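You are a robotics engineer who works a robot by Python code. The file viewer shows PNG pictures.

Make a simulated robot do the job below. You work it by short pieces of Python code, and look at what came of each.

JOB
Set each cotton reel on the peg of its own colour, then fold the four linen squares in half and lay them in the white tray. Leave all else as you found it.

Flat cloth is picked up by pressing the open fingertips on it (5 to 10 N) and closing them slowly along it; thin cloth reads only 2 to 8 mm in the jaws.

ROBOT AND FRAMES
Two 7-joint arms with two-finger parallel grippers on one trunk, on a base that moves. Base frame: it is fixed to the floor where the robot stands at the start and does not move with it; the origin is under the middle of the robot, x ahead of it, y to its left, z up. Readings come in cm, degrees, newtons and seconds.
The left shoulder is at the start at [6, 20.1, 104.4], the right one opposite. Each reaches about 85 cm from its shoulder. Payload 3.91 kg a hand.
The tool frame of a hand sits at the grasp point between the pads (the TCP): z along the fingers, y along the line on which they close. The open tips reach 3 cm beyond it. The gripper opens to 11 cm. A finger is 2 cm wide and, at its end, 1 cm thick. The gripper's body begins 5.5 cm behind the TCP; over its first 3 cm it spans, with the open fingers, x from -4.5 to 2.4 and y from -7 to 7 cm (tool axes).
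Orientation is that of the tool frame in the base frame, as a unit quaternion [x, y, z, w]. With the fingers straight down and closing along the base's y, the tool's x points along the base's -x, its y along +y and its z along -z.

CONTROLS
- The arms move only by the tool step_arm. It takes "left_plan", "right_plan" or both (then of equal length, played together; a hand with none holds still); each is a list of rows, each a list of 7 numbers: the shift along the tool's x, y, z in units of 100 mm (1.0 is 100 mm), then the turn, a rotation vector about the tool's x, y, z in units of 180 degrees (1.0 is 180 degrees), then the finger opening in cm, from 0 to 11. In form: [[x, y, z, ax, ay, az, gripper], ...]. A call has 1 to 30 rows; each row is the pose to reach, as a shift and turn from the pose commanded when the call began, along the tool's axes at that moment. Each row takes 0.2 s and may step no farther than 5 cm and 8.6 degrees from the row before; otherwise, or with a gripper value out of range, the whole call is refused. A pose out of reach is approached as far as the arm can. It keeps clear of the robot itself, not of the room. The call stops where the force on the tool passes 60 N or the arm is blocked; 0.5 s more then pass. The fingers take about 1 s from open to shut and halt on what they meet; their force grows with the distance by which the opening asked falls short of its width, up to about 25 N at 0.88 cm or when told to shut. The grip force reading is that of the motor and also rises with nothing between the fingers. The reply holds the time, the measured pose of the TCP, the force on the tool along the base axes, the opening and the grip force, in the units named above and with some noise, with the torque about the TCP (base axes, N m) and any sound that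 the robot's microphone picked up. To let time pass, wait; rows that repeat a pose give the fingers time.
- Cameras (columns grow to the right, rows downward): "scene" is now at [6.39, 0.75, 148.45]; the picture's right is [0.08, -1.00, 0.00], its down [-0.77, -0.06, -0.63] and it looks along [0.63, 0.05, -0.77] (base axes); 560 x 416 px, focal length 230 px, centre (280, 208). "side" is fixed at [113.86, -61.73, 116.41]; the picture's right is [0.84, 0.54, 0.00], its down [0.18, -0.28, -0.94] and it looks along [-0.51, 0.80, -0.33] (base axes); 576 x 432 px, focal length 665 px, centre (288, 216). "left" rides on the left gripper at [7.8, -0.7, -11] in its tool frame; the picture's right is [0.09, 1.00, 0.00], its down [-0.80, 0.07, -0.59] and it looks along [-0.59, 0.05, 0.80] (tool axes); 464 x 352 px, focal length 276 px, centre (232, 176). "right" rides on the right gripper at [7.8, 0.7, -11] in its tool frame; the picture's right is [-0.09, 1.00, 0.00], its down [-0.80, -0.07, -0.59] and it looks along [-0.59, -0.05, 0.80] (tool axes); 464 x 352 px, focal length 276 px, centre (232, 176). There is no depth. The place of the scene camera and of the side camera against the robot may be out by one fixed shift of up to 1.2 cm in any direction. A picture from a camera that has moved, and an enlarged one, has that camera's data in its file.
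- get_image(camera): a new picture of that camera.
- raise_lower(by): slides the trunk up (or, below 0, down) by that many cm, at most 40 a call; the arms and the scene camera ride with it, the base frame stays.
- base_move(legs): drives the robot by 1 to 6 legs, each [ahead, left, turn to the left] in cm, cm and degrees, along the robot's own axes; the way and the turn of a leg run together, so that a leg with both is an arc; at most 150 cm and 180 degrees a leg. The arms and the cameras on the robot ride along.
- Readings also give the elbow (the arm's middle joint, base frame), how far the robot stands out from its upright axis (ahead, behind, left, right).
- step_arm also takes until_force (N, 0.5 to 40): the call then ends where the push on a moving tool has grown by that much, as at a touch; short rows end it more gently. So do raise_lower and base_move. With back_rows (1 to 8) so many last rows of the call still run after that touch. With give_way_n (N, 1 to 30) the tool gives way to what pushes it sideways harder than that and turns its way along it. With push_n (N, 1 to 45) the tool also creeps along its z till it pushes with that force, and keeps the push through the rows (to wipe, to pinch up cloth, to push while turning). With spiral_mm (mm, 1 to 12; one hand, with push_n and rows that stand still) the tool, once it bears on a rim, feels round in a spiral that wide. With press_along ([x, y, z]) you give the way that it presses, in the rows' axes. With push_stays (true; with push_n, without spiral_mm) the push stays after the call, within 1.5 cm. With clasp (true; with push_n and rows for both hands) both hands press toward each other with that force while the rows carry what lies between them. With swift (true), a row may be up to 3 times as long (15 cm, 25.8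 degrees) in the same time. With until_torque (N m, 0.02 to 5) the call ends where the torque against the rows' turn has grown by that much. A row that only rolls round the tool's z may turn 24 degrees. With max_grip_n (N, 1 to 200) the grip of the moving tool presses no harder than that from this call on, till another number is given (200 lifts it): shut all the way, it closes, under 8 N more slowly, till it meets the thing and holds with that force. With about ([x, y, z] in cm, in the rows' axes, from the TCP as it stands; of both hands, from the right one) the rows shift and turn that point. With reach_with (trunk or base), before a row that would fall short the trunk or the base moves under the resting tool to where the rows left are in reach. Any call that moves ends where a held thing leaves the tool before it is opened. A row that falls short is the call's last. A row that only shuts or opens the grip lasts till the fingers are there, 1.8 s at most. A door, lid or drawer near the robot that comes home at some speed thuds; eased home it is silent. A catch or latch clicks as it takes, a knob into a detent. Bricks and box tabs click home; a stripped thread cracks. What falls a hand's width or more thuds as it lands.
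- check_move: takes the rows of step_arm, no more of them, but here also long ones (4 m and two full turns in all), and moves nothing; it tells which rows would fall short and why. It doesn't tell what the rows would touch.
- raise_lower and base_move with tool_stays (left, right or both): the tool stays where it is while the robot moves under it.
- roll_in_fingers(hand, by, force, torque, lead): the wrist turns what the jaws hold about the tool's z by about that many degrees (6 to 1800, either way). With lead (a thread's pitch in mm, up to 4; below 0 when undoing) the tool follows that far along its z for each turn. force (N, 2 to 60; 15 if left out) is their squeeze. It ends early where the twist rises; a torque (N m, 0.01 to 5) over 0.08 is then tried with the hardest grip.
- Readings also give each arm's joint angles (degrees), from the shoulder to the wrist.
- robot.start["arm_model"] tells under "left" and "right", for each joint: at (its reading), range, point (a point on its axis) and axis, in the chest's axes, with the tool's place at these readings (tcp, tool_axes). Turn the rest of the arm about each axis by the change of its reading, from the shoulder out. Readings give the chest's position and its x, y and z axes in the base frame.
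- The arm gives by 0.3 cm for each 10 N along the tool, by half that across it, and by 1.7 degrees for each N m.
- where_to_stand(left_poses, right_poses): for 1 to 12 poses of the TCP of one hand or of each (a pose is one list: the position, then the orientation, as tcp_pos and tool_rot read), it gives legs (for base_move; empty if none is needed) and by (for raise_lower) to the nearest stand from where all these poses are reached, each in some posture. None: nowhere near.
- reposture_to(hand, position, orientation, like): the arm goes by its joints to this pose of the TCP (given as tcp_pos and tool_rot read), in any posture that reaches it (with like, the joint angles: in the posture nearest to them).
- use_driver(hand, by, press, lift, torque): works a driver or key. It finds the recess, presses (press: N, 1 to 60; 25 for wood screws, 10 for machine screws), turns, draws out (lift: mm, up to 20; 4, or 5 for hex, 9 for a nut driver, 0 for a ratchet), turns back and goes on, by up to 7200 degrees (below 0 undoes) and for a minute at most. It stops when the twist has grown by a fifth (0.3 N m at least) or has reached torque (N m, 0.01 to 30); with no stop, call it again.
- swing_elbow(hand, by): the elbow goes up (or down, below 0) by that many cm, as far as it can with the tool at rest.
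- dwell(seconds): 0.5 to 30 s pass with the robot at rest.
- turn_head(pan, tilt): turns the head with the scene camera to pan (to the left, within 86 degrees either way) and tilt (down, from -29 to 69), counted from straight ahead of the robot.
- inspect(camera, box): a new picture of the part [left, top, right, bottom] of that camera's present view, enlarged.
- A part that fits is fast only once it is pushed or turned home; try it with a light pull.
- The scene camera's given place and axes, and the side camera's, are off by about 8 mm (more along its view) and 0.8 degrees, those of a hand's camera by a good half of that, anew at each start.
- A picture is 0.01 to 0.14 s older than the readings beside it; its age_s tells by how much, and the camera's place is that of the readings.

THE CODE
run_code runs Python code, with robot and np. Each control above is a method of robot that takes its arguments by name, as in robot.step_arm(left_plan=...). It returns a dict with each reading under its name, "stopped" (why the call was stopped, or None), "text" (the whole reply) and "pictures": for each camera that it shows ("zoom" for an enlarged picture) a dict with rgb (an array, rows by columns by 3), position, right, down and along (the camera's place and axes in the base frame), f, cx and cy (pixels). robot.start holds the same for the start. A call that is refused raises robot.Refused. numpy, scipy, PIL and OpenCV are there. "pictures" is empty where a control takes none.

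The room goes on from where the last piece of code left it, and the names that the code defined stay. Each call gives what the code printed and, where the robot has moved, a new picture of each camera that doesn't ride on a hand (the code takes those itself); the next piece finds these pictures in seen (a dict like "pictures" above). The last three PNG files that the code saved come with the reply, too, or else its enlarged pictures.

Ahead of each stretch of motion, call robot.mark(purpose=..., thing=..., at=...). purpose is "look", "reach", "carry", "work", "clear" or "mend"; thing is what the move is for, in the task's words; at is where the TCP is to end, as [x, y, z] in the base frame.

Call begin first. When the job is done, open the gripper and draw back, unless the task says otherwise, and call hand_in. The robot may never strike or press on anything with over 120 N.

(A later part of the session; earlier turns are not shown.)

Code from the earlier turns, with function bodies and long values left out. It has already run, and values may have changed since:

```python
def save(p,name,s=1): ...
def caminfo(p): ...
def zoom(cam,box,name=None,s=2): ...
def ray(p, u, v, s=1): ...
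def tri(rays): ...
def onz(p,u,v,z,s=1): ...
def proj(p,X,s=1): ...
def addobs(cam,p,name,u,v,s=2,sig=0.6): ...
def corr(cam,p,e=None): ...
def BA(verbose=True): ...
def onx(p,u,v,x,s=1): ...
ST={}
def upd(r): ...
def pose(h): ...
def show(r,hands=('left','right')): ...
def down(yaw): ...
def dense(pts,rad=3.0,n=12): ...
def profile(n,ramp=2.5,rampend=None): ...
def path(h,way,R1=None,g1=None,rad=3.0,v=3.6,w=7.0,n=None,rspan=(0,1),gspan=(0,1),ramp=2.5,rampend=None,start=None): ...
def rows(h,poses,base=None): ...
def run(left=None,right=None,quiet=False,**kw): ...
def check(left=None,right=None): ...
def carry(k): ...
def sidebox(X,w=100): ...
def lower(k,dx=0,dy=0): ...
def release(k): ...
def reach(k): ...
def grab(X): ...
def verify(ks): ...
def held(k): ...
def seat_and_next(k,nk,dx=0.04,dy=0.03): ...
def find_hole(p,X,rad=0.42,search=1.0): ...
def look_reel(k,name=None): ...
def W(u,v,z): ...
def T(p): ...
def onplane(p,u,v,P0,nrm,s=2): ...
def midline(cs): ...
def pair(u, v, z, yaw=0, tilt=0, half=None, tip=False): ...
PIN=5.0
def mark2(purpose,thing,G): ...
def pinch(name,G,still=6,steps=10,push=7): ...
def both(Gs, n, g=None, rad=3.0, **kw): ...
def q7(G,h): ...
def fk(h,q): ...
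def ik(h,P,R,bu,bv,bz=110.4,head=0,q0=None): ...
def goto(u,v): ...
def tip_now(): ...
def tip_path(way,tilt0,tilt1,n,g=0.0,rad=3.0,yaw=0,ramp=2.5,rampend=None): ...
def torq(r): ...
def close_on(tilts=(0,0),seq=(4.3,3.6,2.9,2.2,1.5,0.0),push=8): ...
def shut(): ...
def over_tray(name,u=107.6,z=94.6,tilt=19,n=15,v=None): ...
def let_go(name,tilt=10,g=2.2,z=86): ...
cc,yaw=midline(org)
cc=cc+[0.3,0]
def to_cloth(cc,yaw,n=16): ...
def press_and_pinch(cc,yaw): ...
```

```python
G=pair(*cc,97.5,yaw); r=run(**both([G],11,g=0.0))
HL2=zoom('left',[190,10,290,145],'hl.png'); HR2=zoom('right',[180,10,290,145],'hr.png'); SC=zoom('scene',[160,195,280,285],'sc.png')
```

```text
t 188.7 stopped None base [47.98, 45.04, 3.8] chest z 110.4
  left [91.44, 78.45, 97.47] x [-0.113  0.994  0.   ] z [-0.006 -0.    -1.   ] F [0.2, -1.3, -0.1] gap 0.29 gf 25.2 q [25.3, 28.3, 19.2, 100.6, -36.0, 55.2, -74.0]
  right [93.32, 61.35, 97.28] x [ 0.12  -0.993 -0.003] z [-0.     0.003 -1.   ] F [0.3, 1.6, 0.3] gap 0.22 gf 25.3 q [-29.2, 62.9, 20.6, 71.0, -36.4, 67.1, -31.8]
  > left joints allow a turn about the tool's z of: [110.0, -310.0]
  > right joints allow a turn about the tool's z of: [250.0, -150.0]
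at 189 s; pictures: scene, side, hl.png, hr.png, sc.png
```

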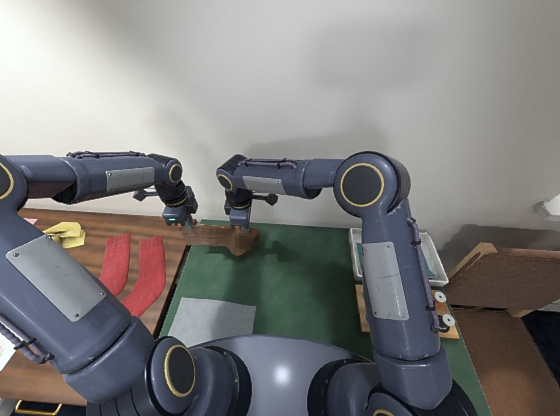

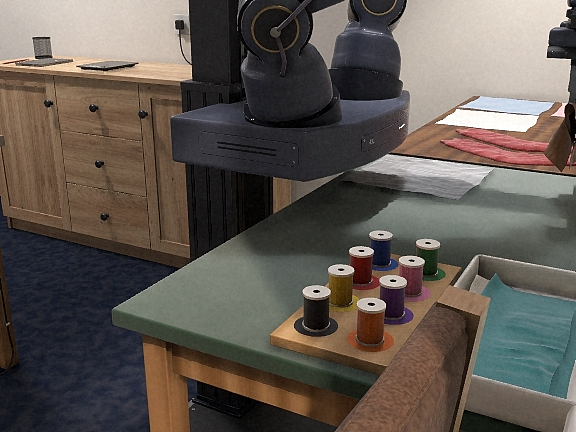

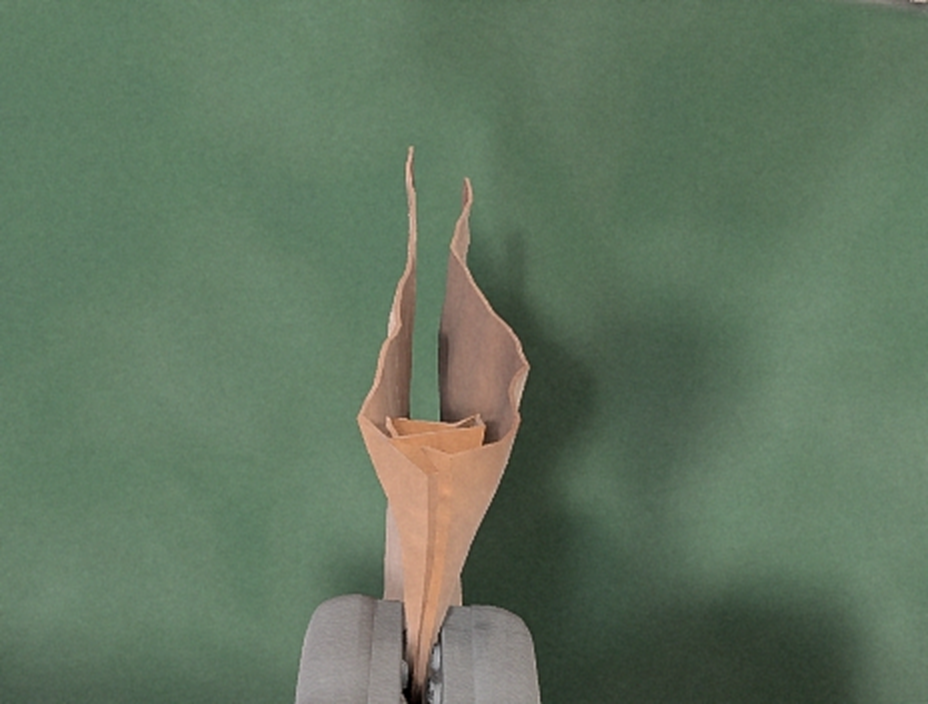

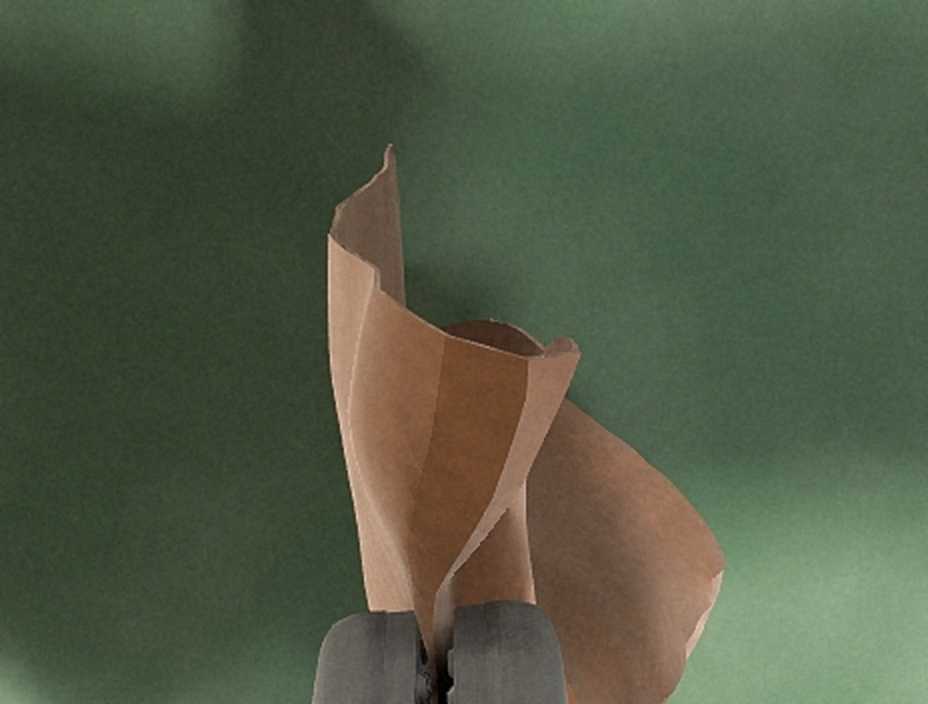

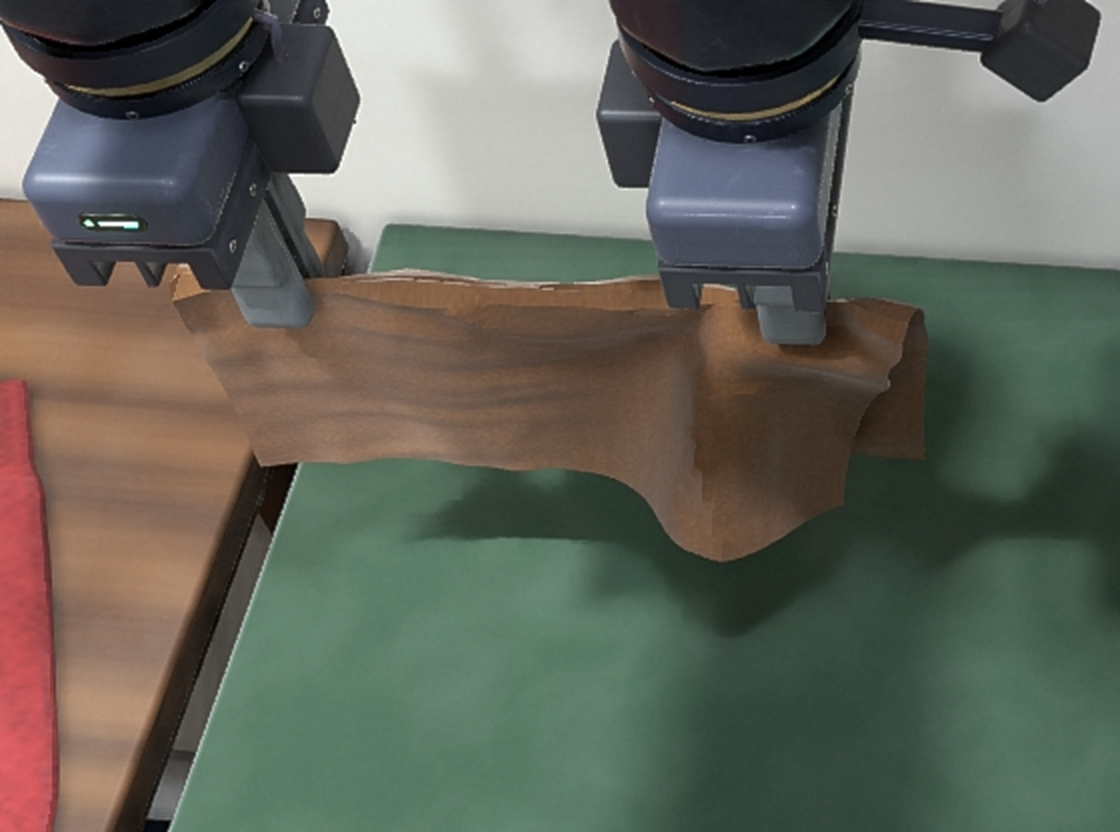

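```python
mark2('carry','orange linen square',pair(96.2,1.8,78.5,0,10,tip=True))
r=goto(51,23); print(tip_now())
HR=zoom('right',[100,0,400,260],'hr.png'); SC=zoom('scene',[160,195,280,285],'sc.png'); SD=zoom('side',[456,100,576,240],'sd.png')
```

```text
t 190.5 stopped None base [49.11, 26.19, 4.0] chest z 110.4
  left [92.55, 60.41, 97.4] x [-0.116  0.993 -0.002] z [-0.005 -0.003 -1.   ] F [0.4, -0.8, 0.2] gap 0.29 gf 24.8 q [25.4, 28.4, 19.2, 100.6, -36.0, 55.1, -74.1]
  right [94.49, 43.34, 97.3] x [ 0.124 -0.992  0.003] z [ 0.    -0.003 -1.   ] F [-0.2, 1.3, 0.2] gap 0.22 gf 25.0 q [-29.4, 63.1, 20.6, 70.6, -36.4, 67.5, -31.8]
[96.98101153 45.04743199 94.35003599]
at 191 s; pictures: scene, side, hr.png, sc.png, sd.png
```

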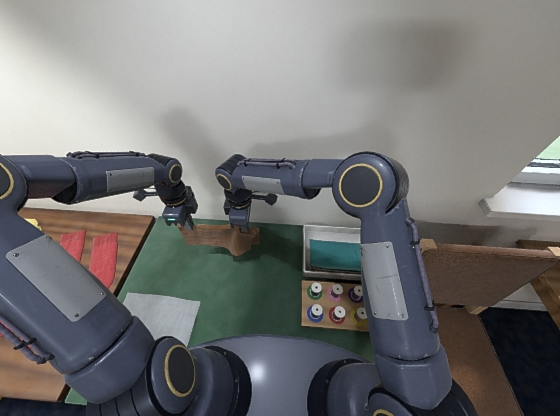

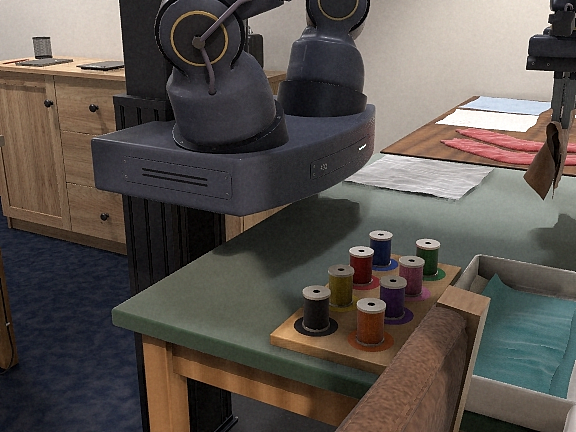

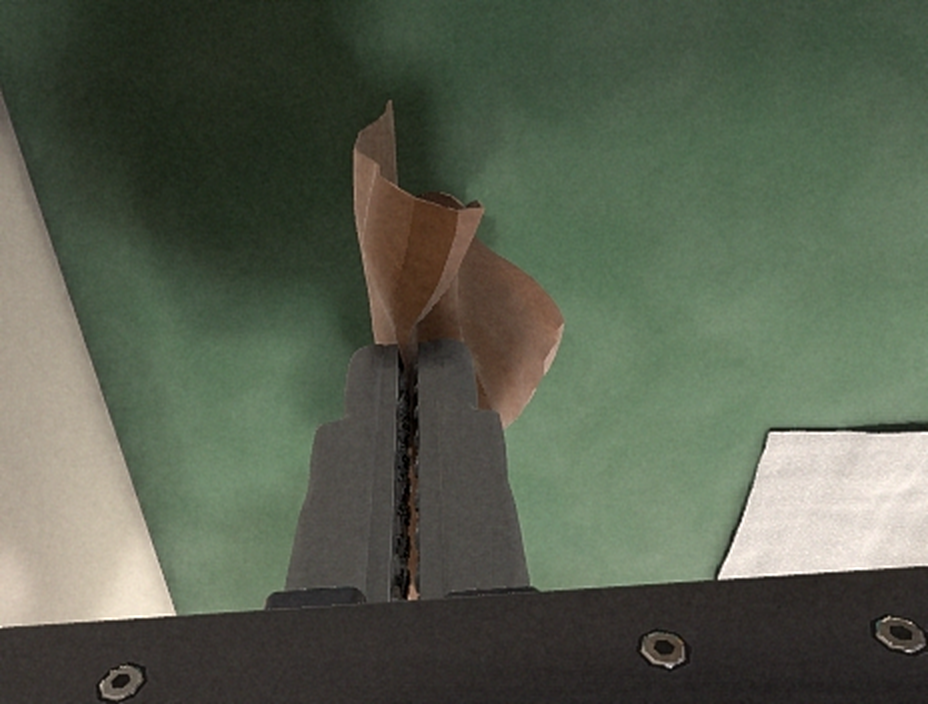

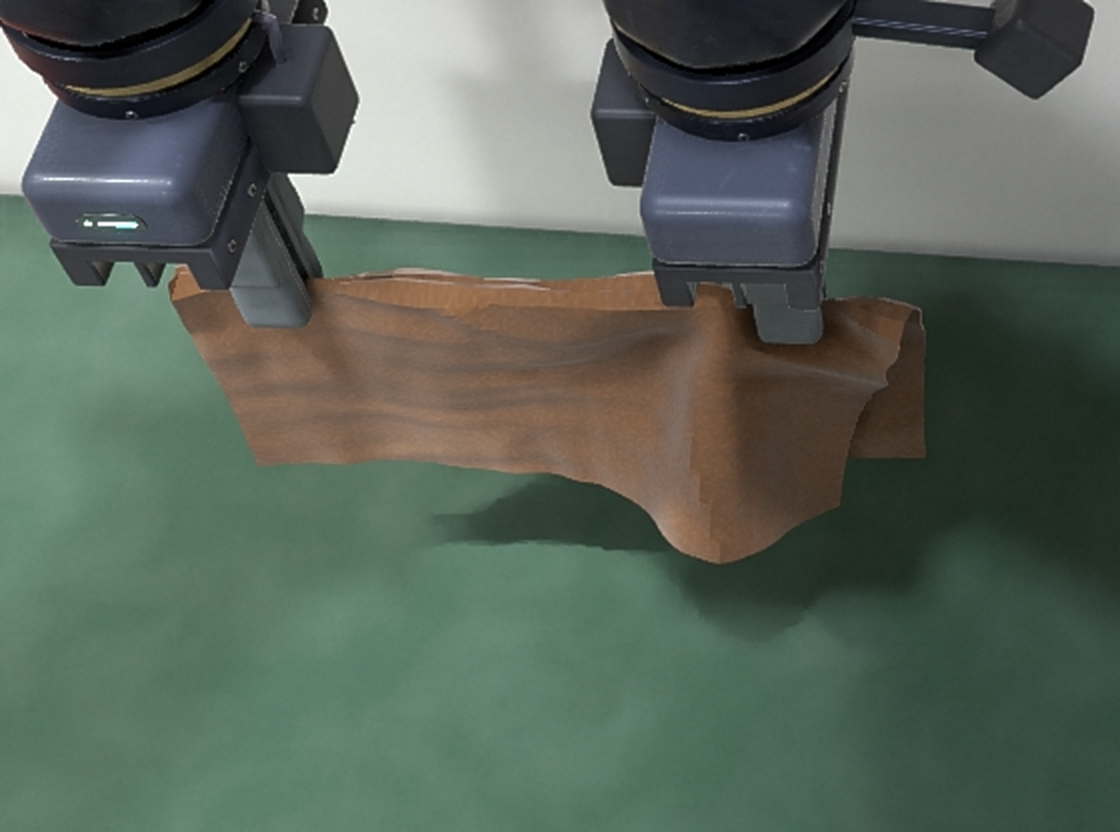

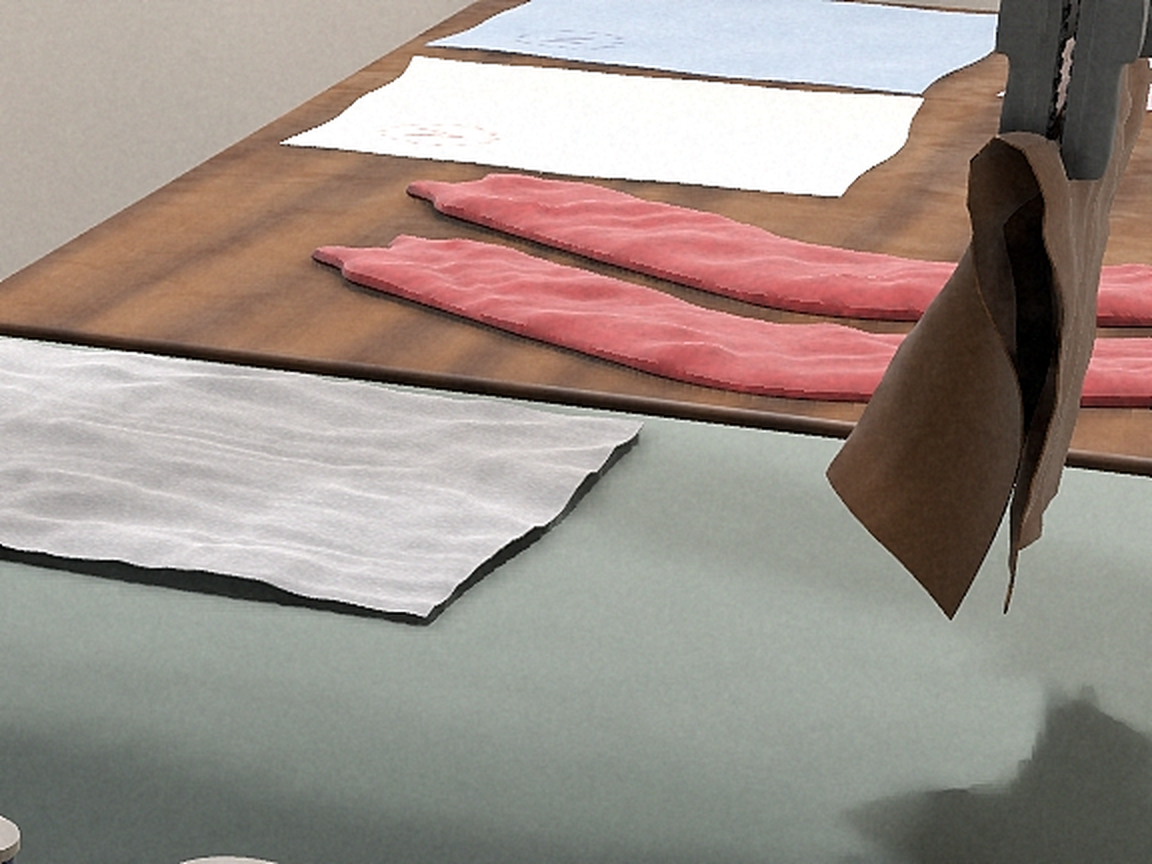

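```python
HALF=8.55
G=pair(105,33,94.4,0,24,tip=True); P=both([G],8,g=0.0); check(**P)
r=run(**P); print(tip_now())
HR=zoom('right',[100,0,400,260],'hr.png'); HL=zoom('left',[100,0,400,260],'hl.png'); SC=zoom('scene',[200,180,320,270],'sc.png')
```

```text
every row is in reach
t 193.9 stopped None base [49.12, 26.14, 3.9] chest z 110.4
  left [100.56, 48.78, 97.19] x [-0.074  0.997  0.002] z [ 0.403  0.031 -0.915] F [0.4, -0.6, -0.6] gap 0.29 gf 24.9 q [3.4, 32.6, 10.2, 107.2, -60.3, 30.1, -38.8]
  right [101.77, 31.72, 97.15] x [ 0.072 -0.997 -0.004] z [ 0.404  0.032 -0.914] F [0.1, 1.0, 0.6] gap 0.22 gf 25.0 q [-26.6, 48.7, 5.7, 93.9, -57.2, 39.5, -18.4]
  > left joints allow a turn about the tool's z of: [140.0, -320.0]
  > right joints allow a turn about the tool's z of: [280.0, -160.0]
[104.99877306  32.92280534  94.42702286]
at 194 s; pictures: scene, side, hr.png, hl.png, sc.png
```

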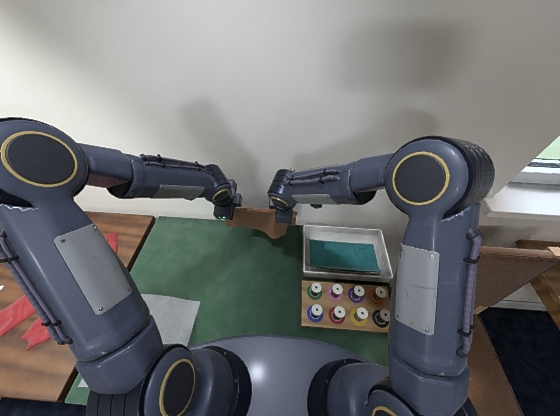

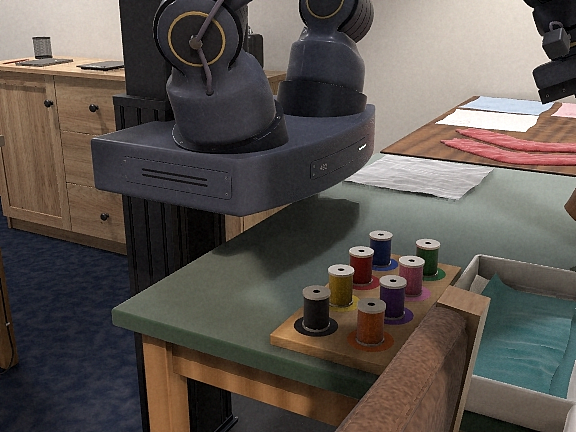

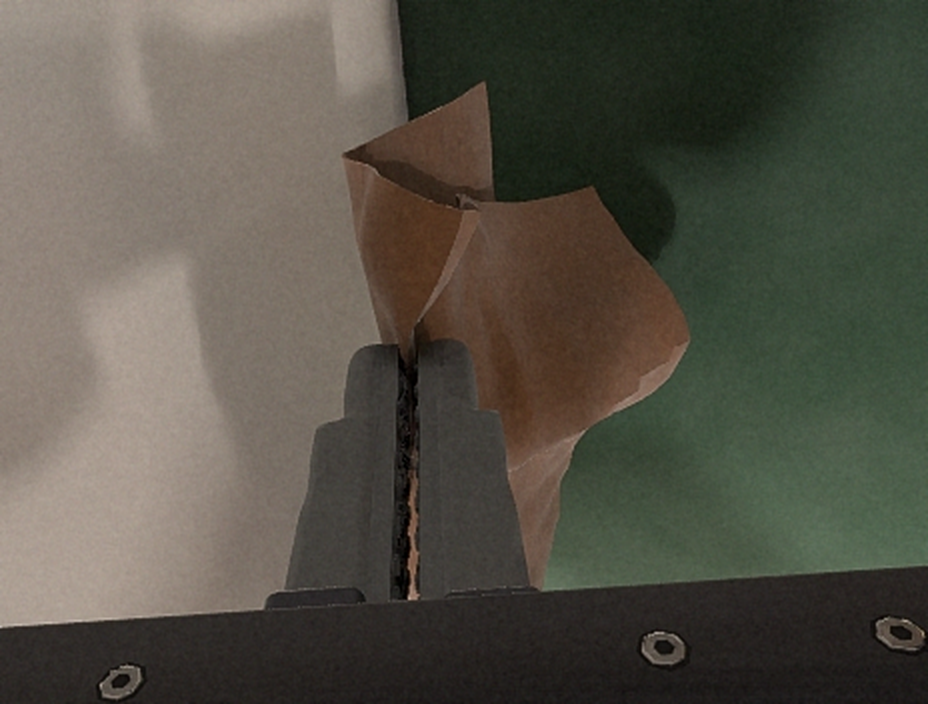

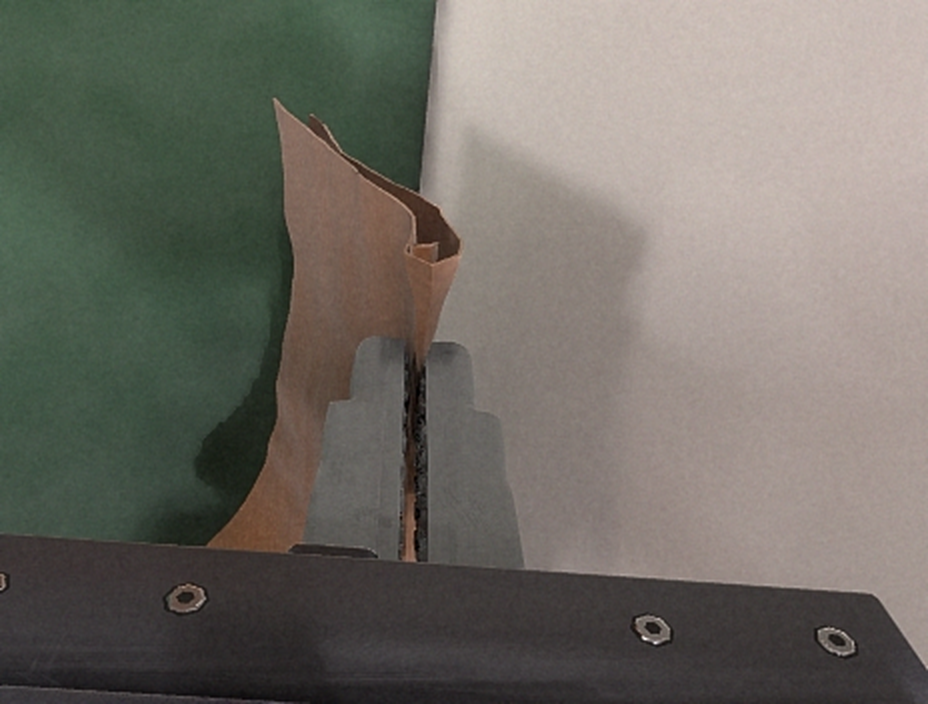

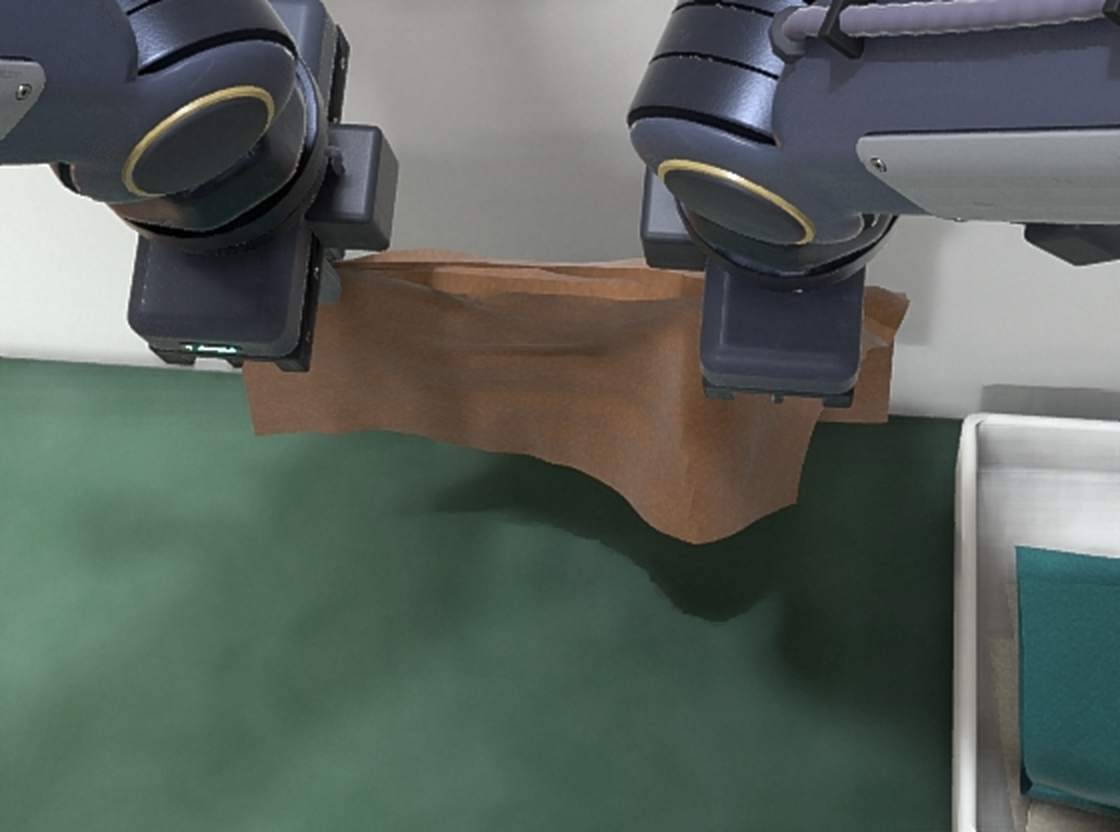

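```python
P=tip_path([(103.5,33,87.6),(94,33,81.5),(86,33,78.6)],24,4,18,rad=4); check(**P)
mark2('mend','orange linen square',pair(86,33,78.6,0,4,tip=True))
r=run(**P); print(tip_now())
HR=zoom('right',[0,0,464,352],'hr.png'); HL=zoom('left',[0,0,464,352],'hl.png'); SD=zoom('side',[416,170,576,290],'sd.png')
```

```text
every row is in reach
t 197.9 stopped None base [49.12, 26.14, 4.0] chest z 110.46
  left [82.67, 47.71, 81.5] x [-0.066  0.998 -0.004] z [ 0.072  0.001 -0.997] F [-0.1, -0.9, -0.1] gap 0.29 gf 25.0 q [-5.0, 48.0, -10.4, 128.3, -93.6, 12.0, 0.7]
  right [83.75, 30.59, 81.59] x [ 0.072 -0.997  0.005] z [ 0.074 -0.    -0.997] F [0.0, 1.0, 0.0] gap 0.22 gf 24.8 q [-32.4, 62.5, 1.6, 112.8, -60.5, 24.0, 1.8]
  > left joints allow a turn about the tool's z of: [240.0, -170.0]
  > right joints allow a turn about the tool's z of: [280.0, -180.0]
[86.01405437 33.08610368 78.5529585 ]
at 198 s; pictures: scene, side, hr.png, hl.png, sd.png
```

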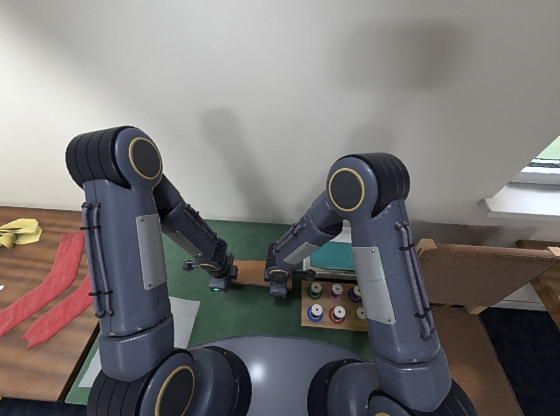

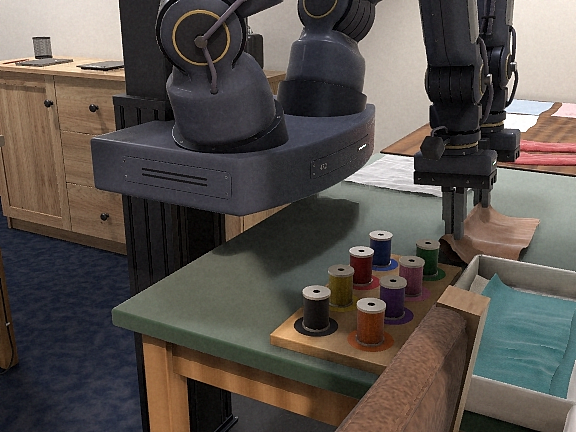

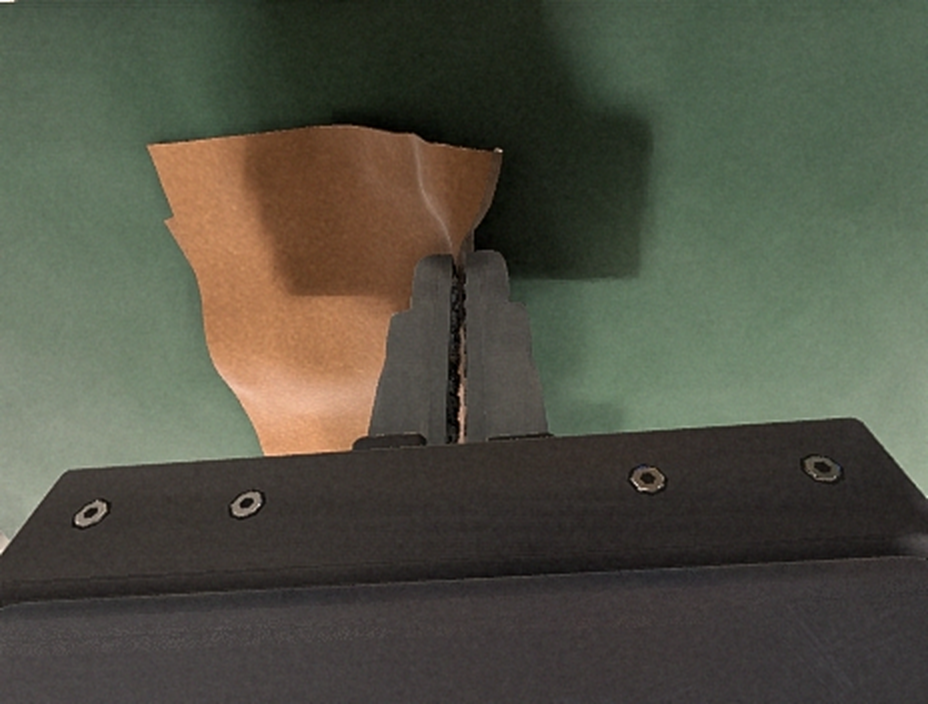

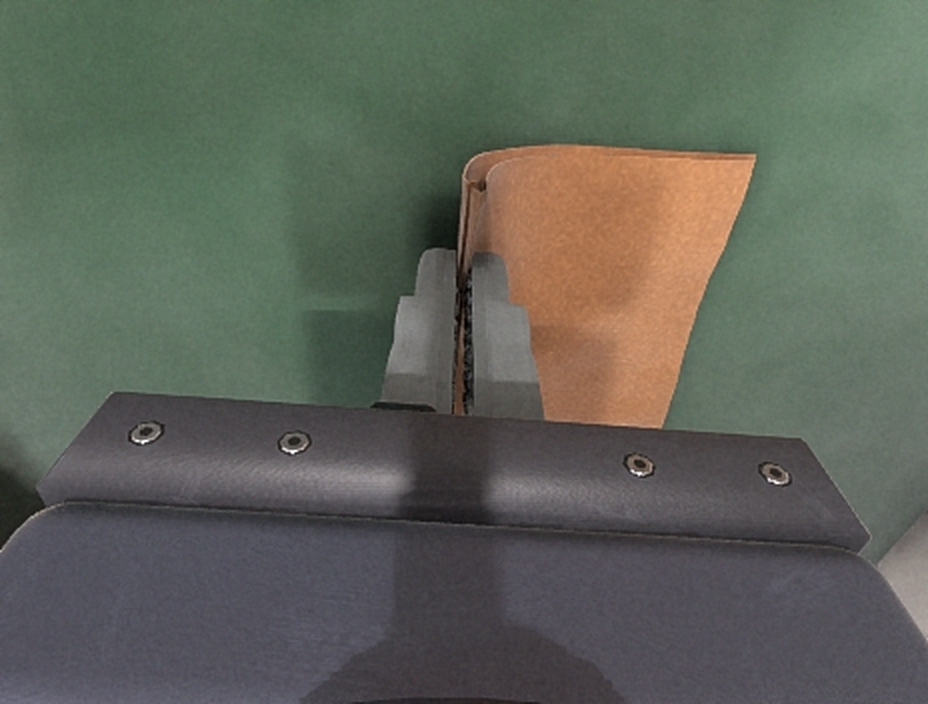

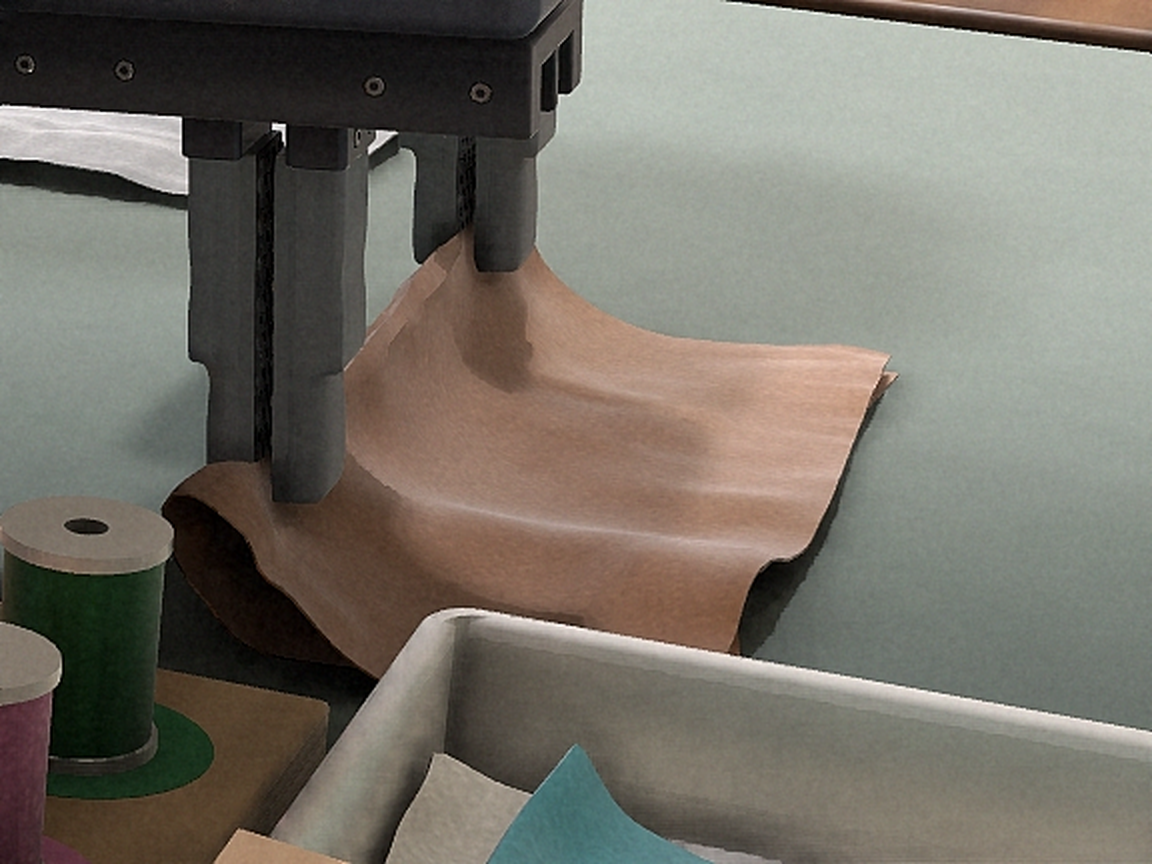

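```python
cHR=corr('right',HR); cHL=corr('left',HL)
print('top right',T(onz(cHR,147,146,76.3,2)).round(1),'bottom right',T(onz(cHR,165,218,76.1,2)).round(1),'left',T(onz(cHL,756,155,76.2,2)).round(1))
P=tip_path([(94,33,86.5),(97,33,94.4)],4,8,12,rad=4); check(**P)
mark2('carry','orange linen square',pair(96.2,1.8,78.5,0,10,tip=True))
r=run(**P); print(tip_now())
HR=zoom('right',[100,0,400,260],'hr.png'); SC=zoom('scene',[200,190,320,280],'sc.png'); SD=zoom('side',[456,110,576,250],'sd.png')
```

```text
top right [95.2 20.6 76.3] bottom right [95.8 23.  76.1] left [95.4 45.6 76.2]
every row is in reach
t 200.6 stopped None base [49.12, 26.14, 4.0] chest z 110.46
  left [93.28, 48.26, 97.37] x [-0.075  0.997  0.   ] z [ 0.138  0.011 -0.99 ] F [0.1, -1.3, 0.0] gap 0.29 gf 24.8 q [7.9, 28.9, 16.9, 110.5, -43.8, 44.3, -51.6]
  right [94.72, 31.15, 97.37] x [ 0.068 -0.998 -0.005] z [ 0.131  0.014 -0.991] F [0.4, 1.8, 0.1] gap 0.22 gf 25.0 q [-20.2, 46.5, 16.8, 96.3, -43.6, 51.9, -27.3]
  > left joints allow a turn about the tool's z of: [130.0, -310.0]
  > right joints allow a turn about the tool's z of: [280.0, -160.0]
[97.00322939 32.89146769 94.3974994 ]
at 202 s; pictures: scene, side, hr.png, sc.png, sd.png
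```

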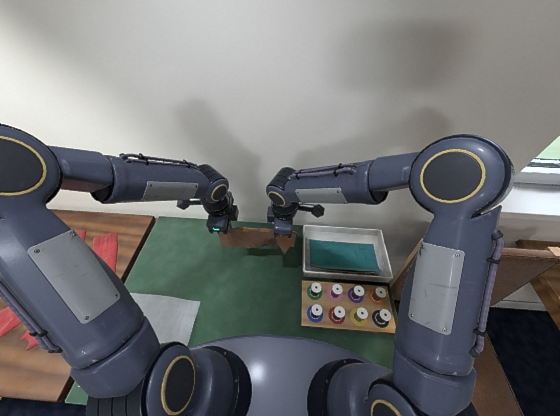

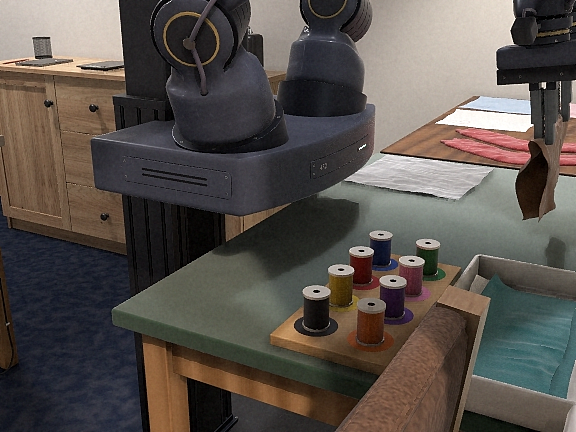

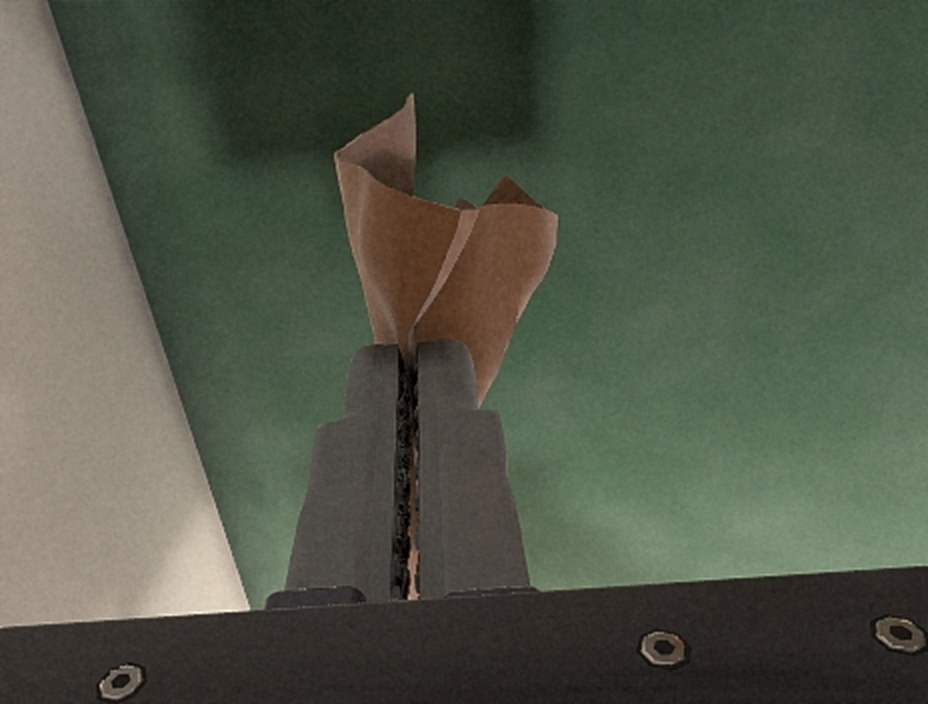

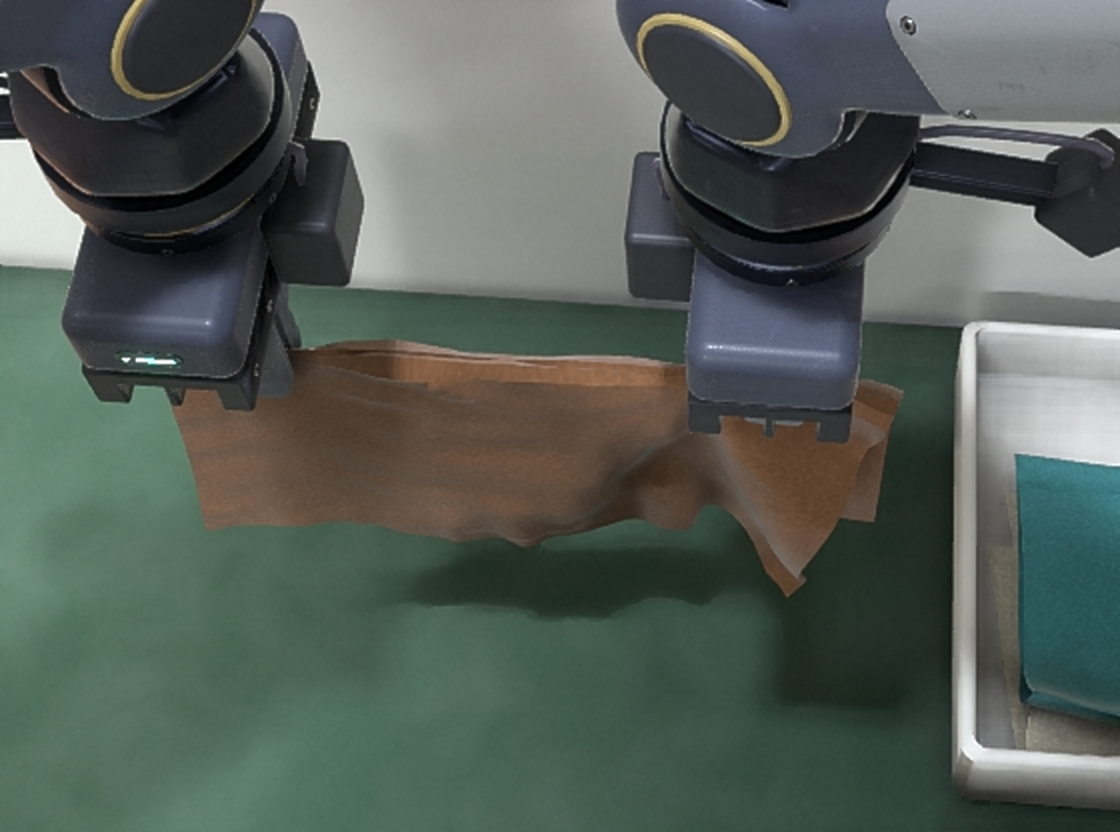

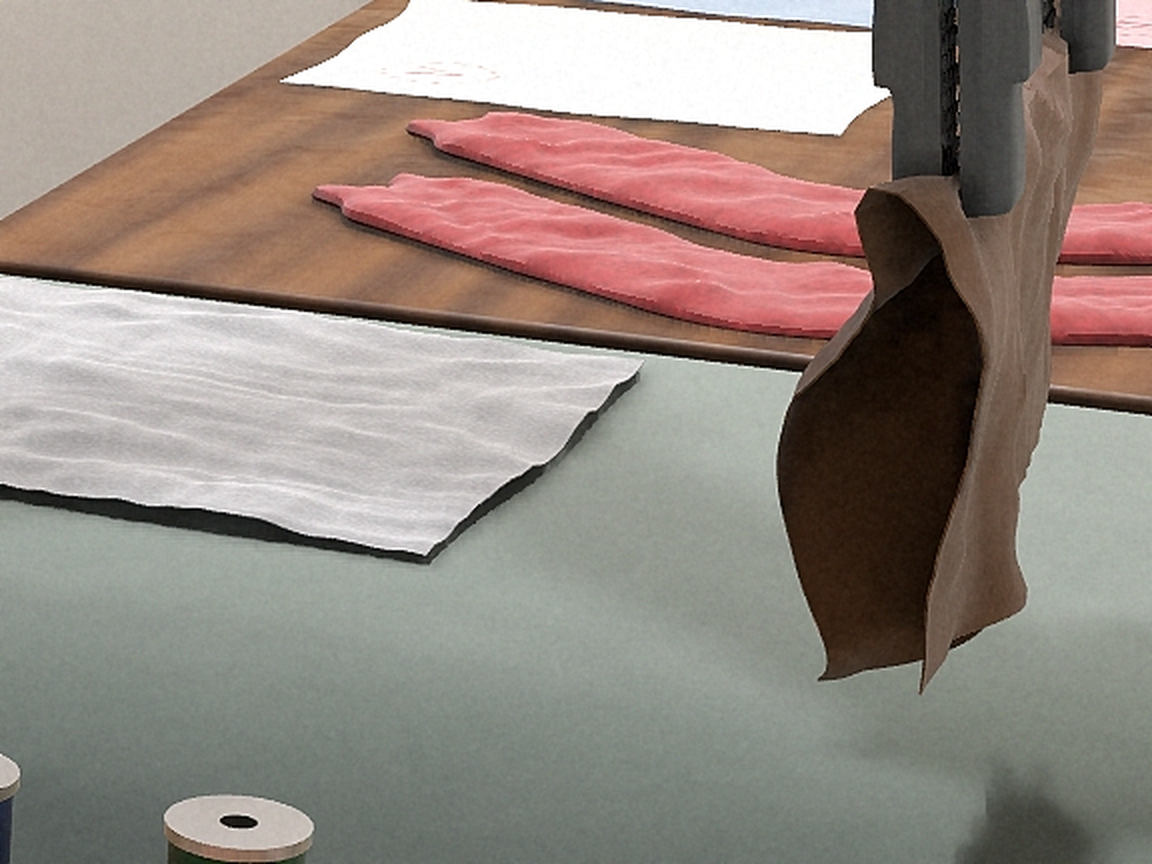

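```python
HALF=8.52
r=over_tray('orange',u=108.4,z=93.8,tilt=24,n=14,v=1.8)
HL=zoom('left',[100,0,364,200],'hl.png'); HR=zoom('right',[100,0,364,200],'hr.png'); SC=zoom('scene',[290,190,420,290],'sc.png')
```

```text
every row is in reach
t 205.6 stopped None base [49.12, 26.14, 3.9] chest z 110.37
  left [106.17, 17.92, 96.4] x [-0.074  0.997  0.006] z [ 0.407  0.035 -0.913] F [0.6, -0.3, -0.9] gap 0.29 gf 24.5 q [-31.1, 63.6, 11.4, 71.4, -55.8, 51.0, -19.8]
  right [107.42, 0.96, 96.65] x [ 0.074 -0.997  0.006] z [ 0.41   0.025 -0.912] F [0.3, 0.5, 0.1] gap 0.22 gf 25.6 q [19.0, 34.1, 14.0, 97.5, -49.3, 29.5, -64.4]
  > left joints allow a turn about the tool's z of: [160.0, -250.0]
  > right joints allow a turn about the tool's z of: [320.0, -120.0]
[108.42535875   1.78331684  93.78822471]
at 206 s; pictures: scene, side, hl.png, hr.png, sc.png
```

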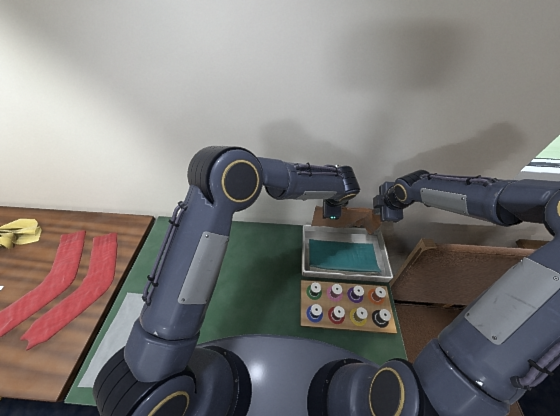

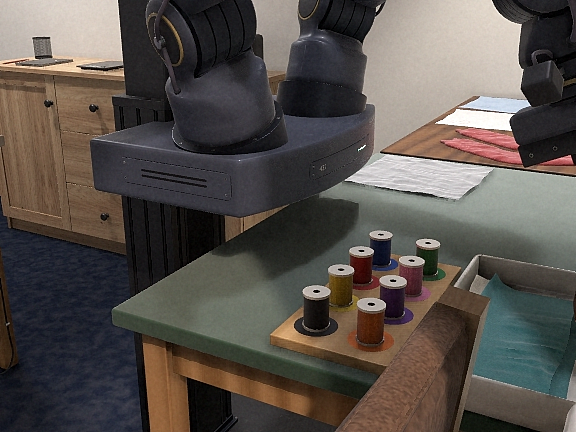

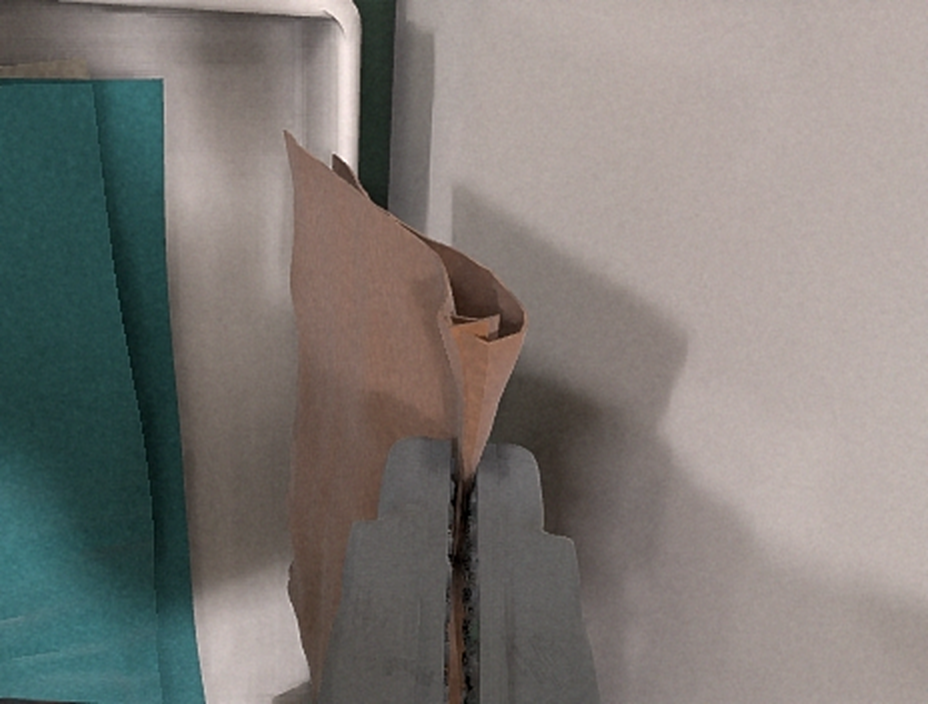

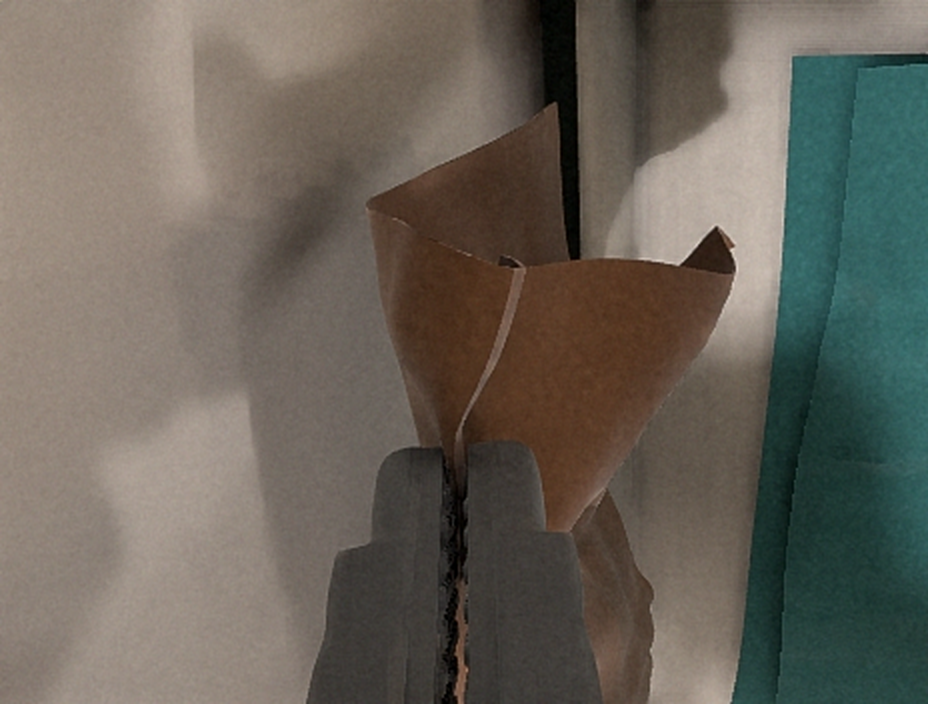

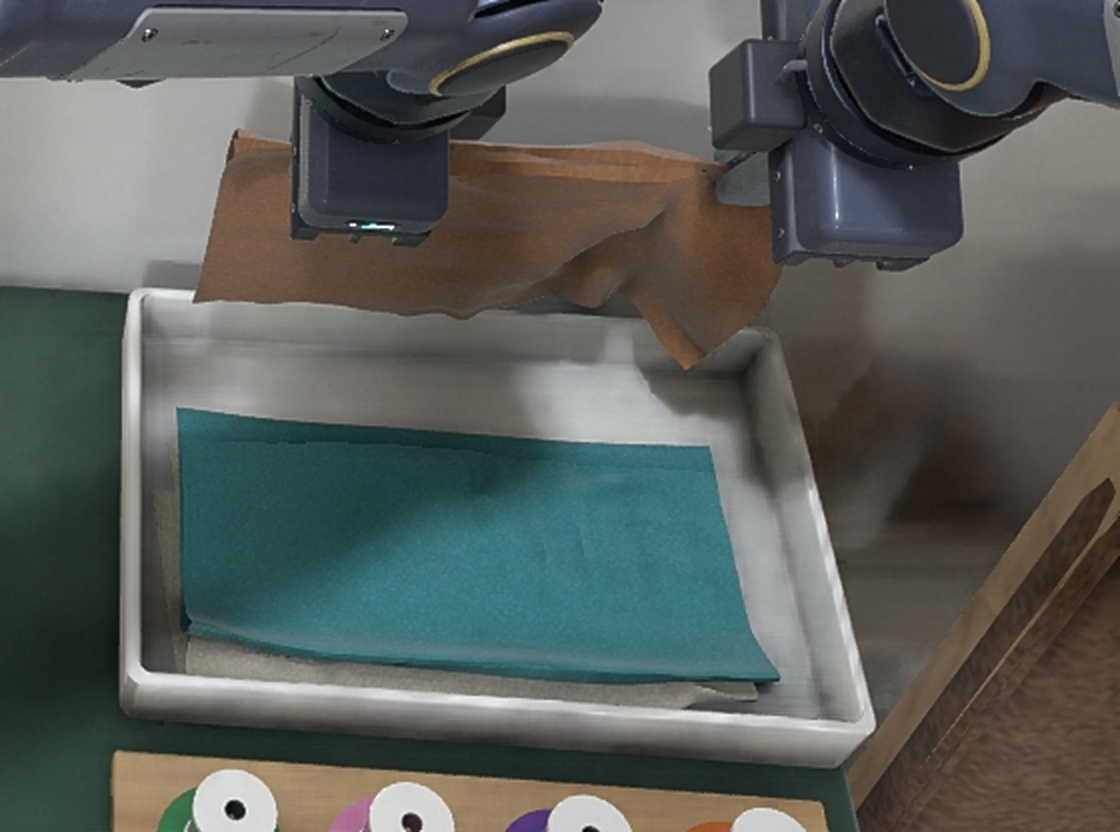

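```python
zoom('scene',[335,198,395,243],'sc.png'); zoom('right',[240,40,340,220],'hr.png'); zoom('left',[140,100,260,220],'hl.png');
```

```text
at 206 s; pictures: sc.png, hr.png, hl.png
```

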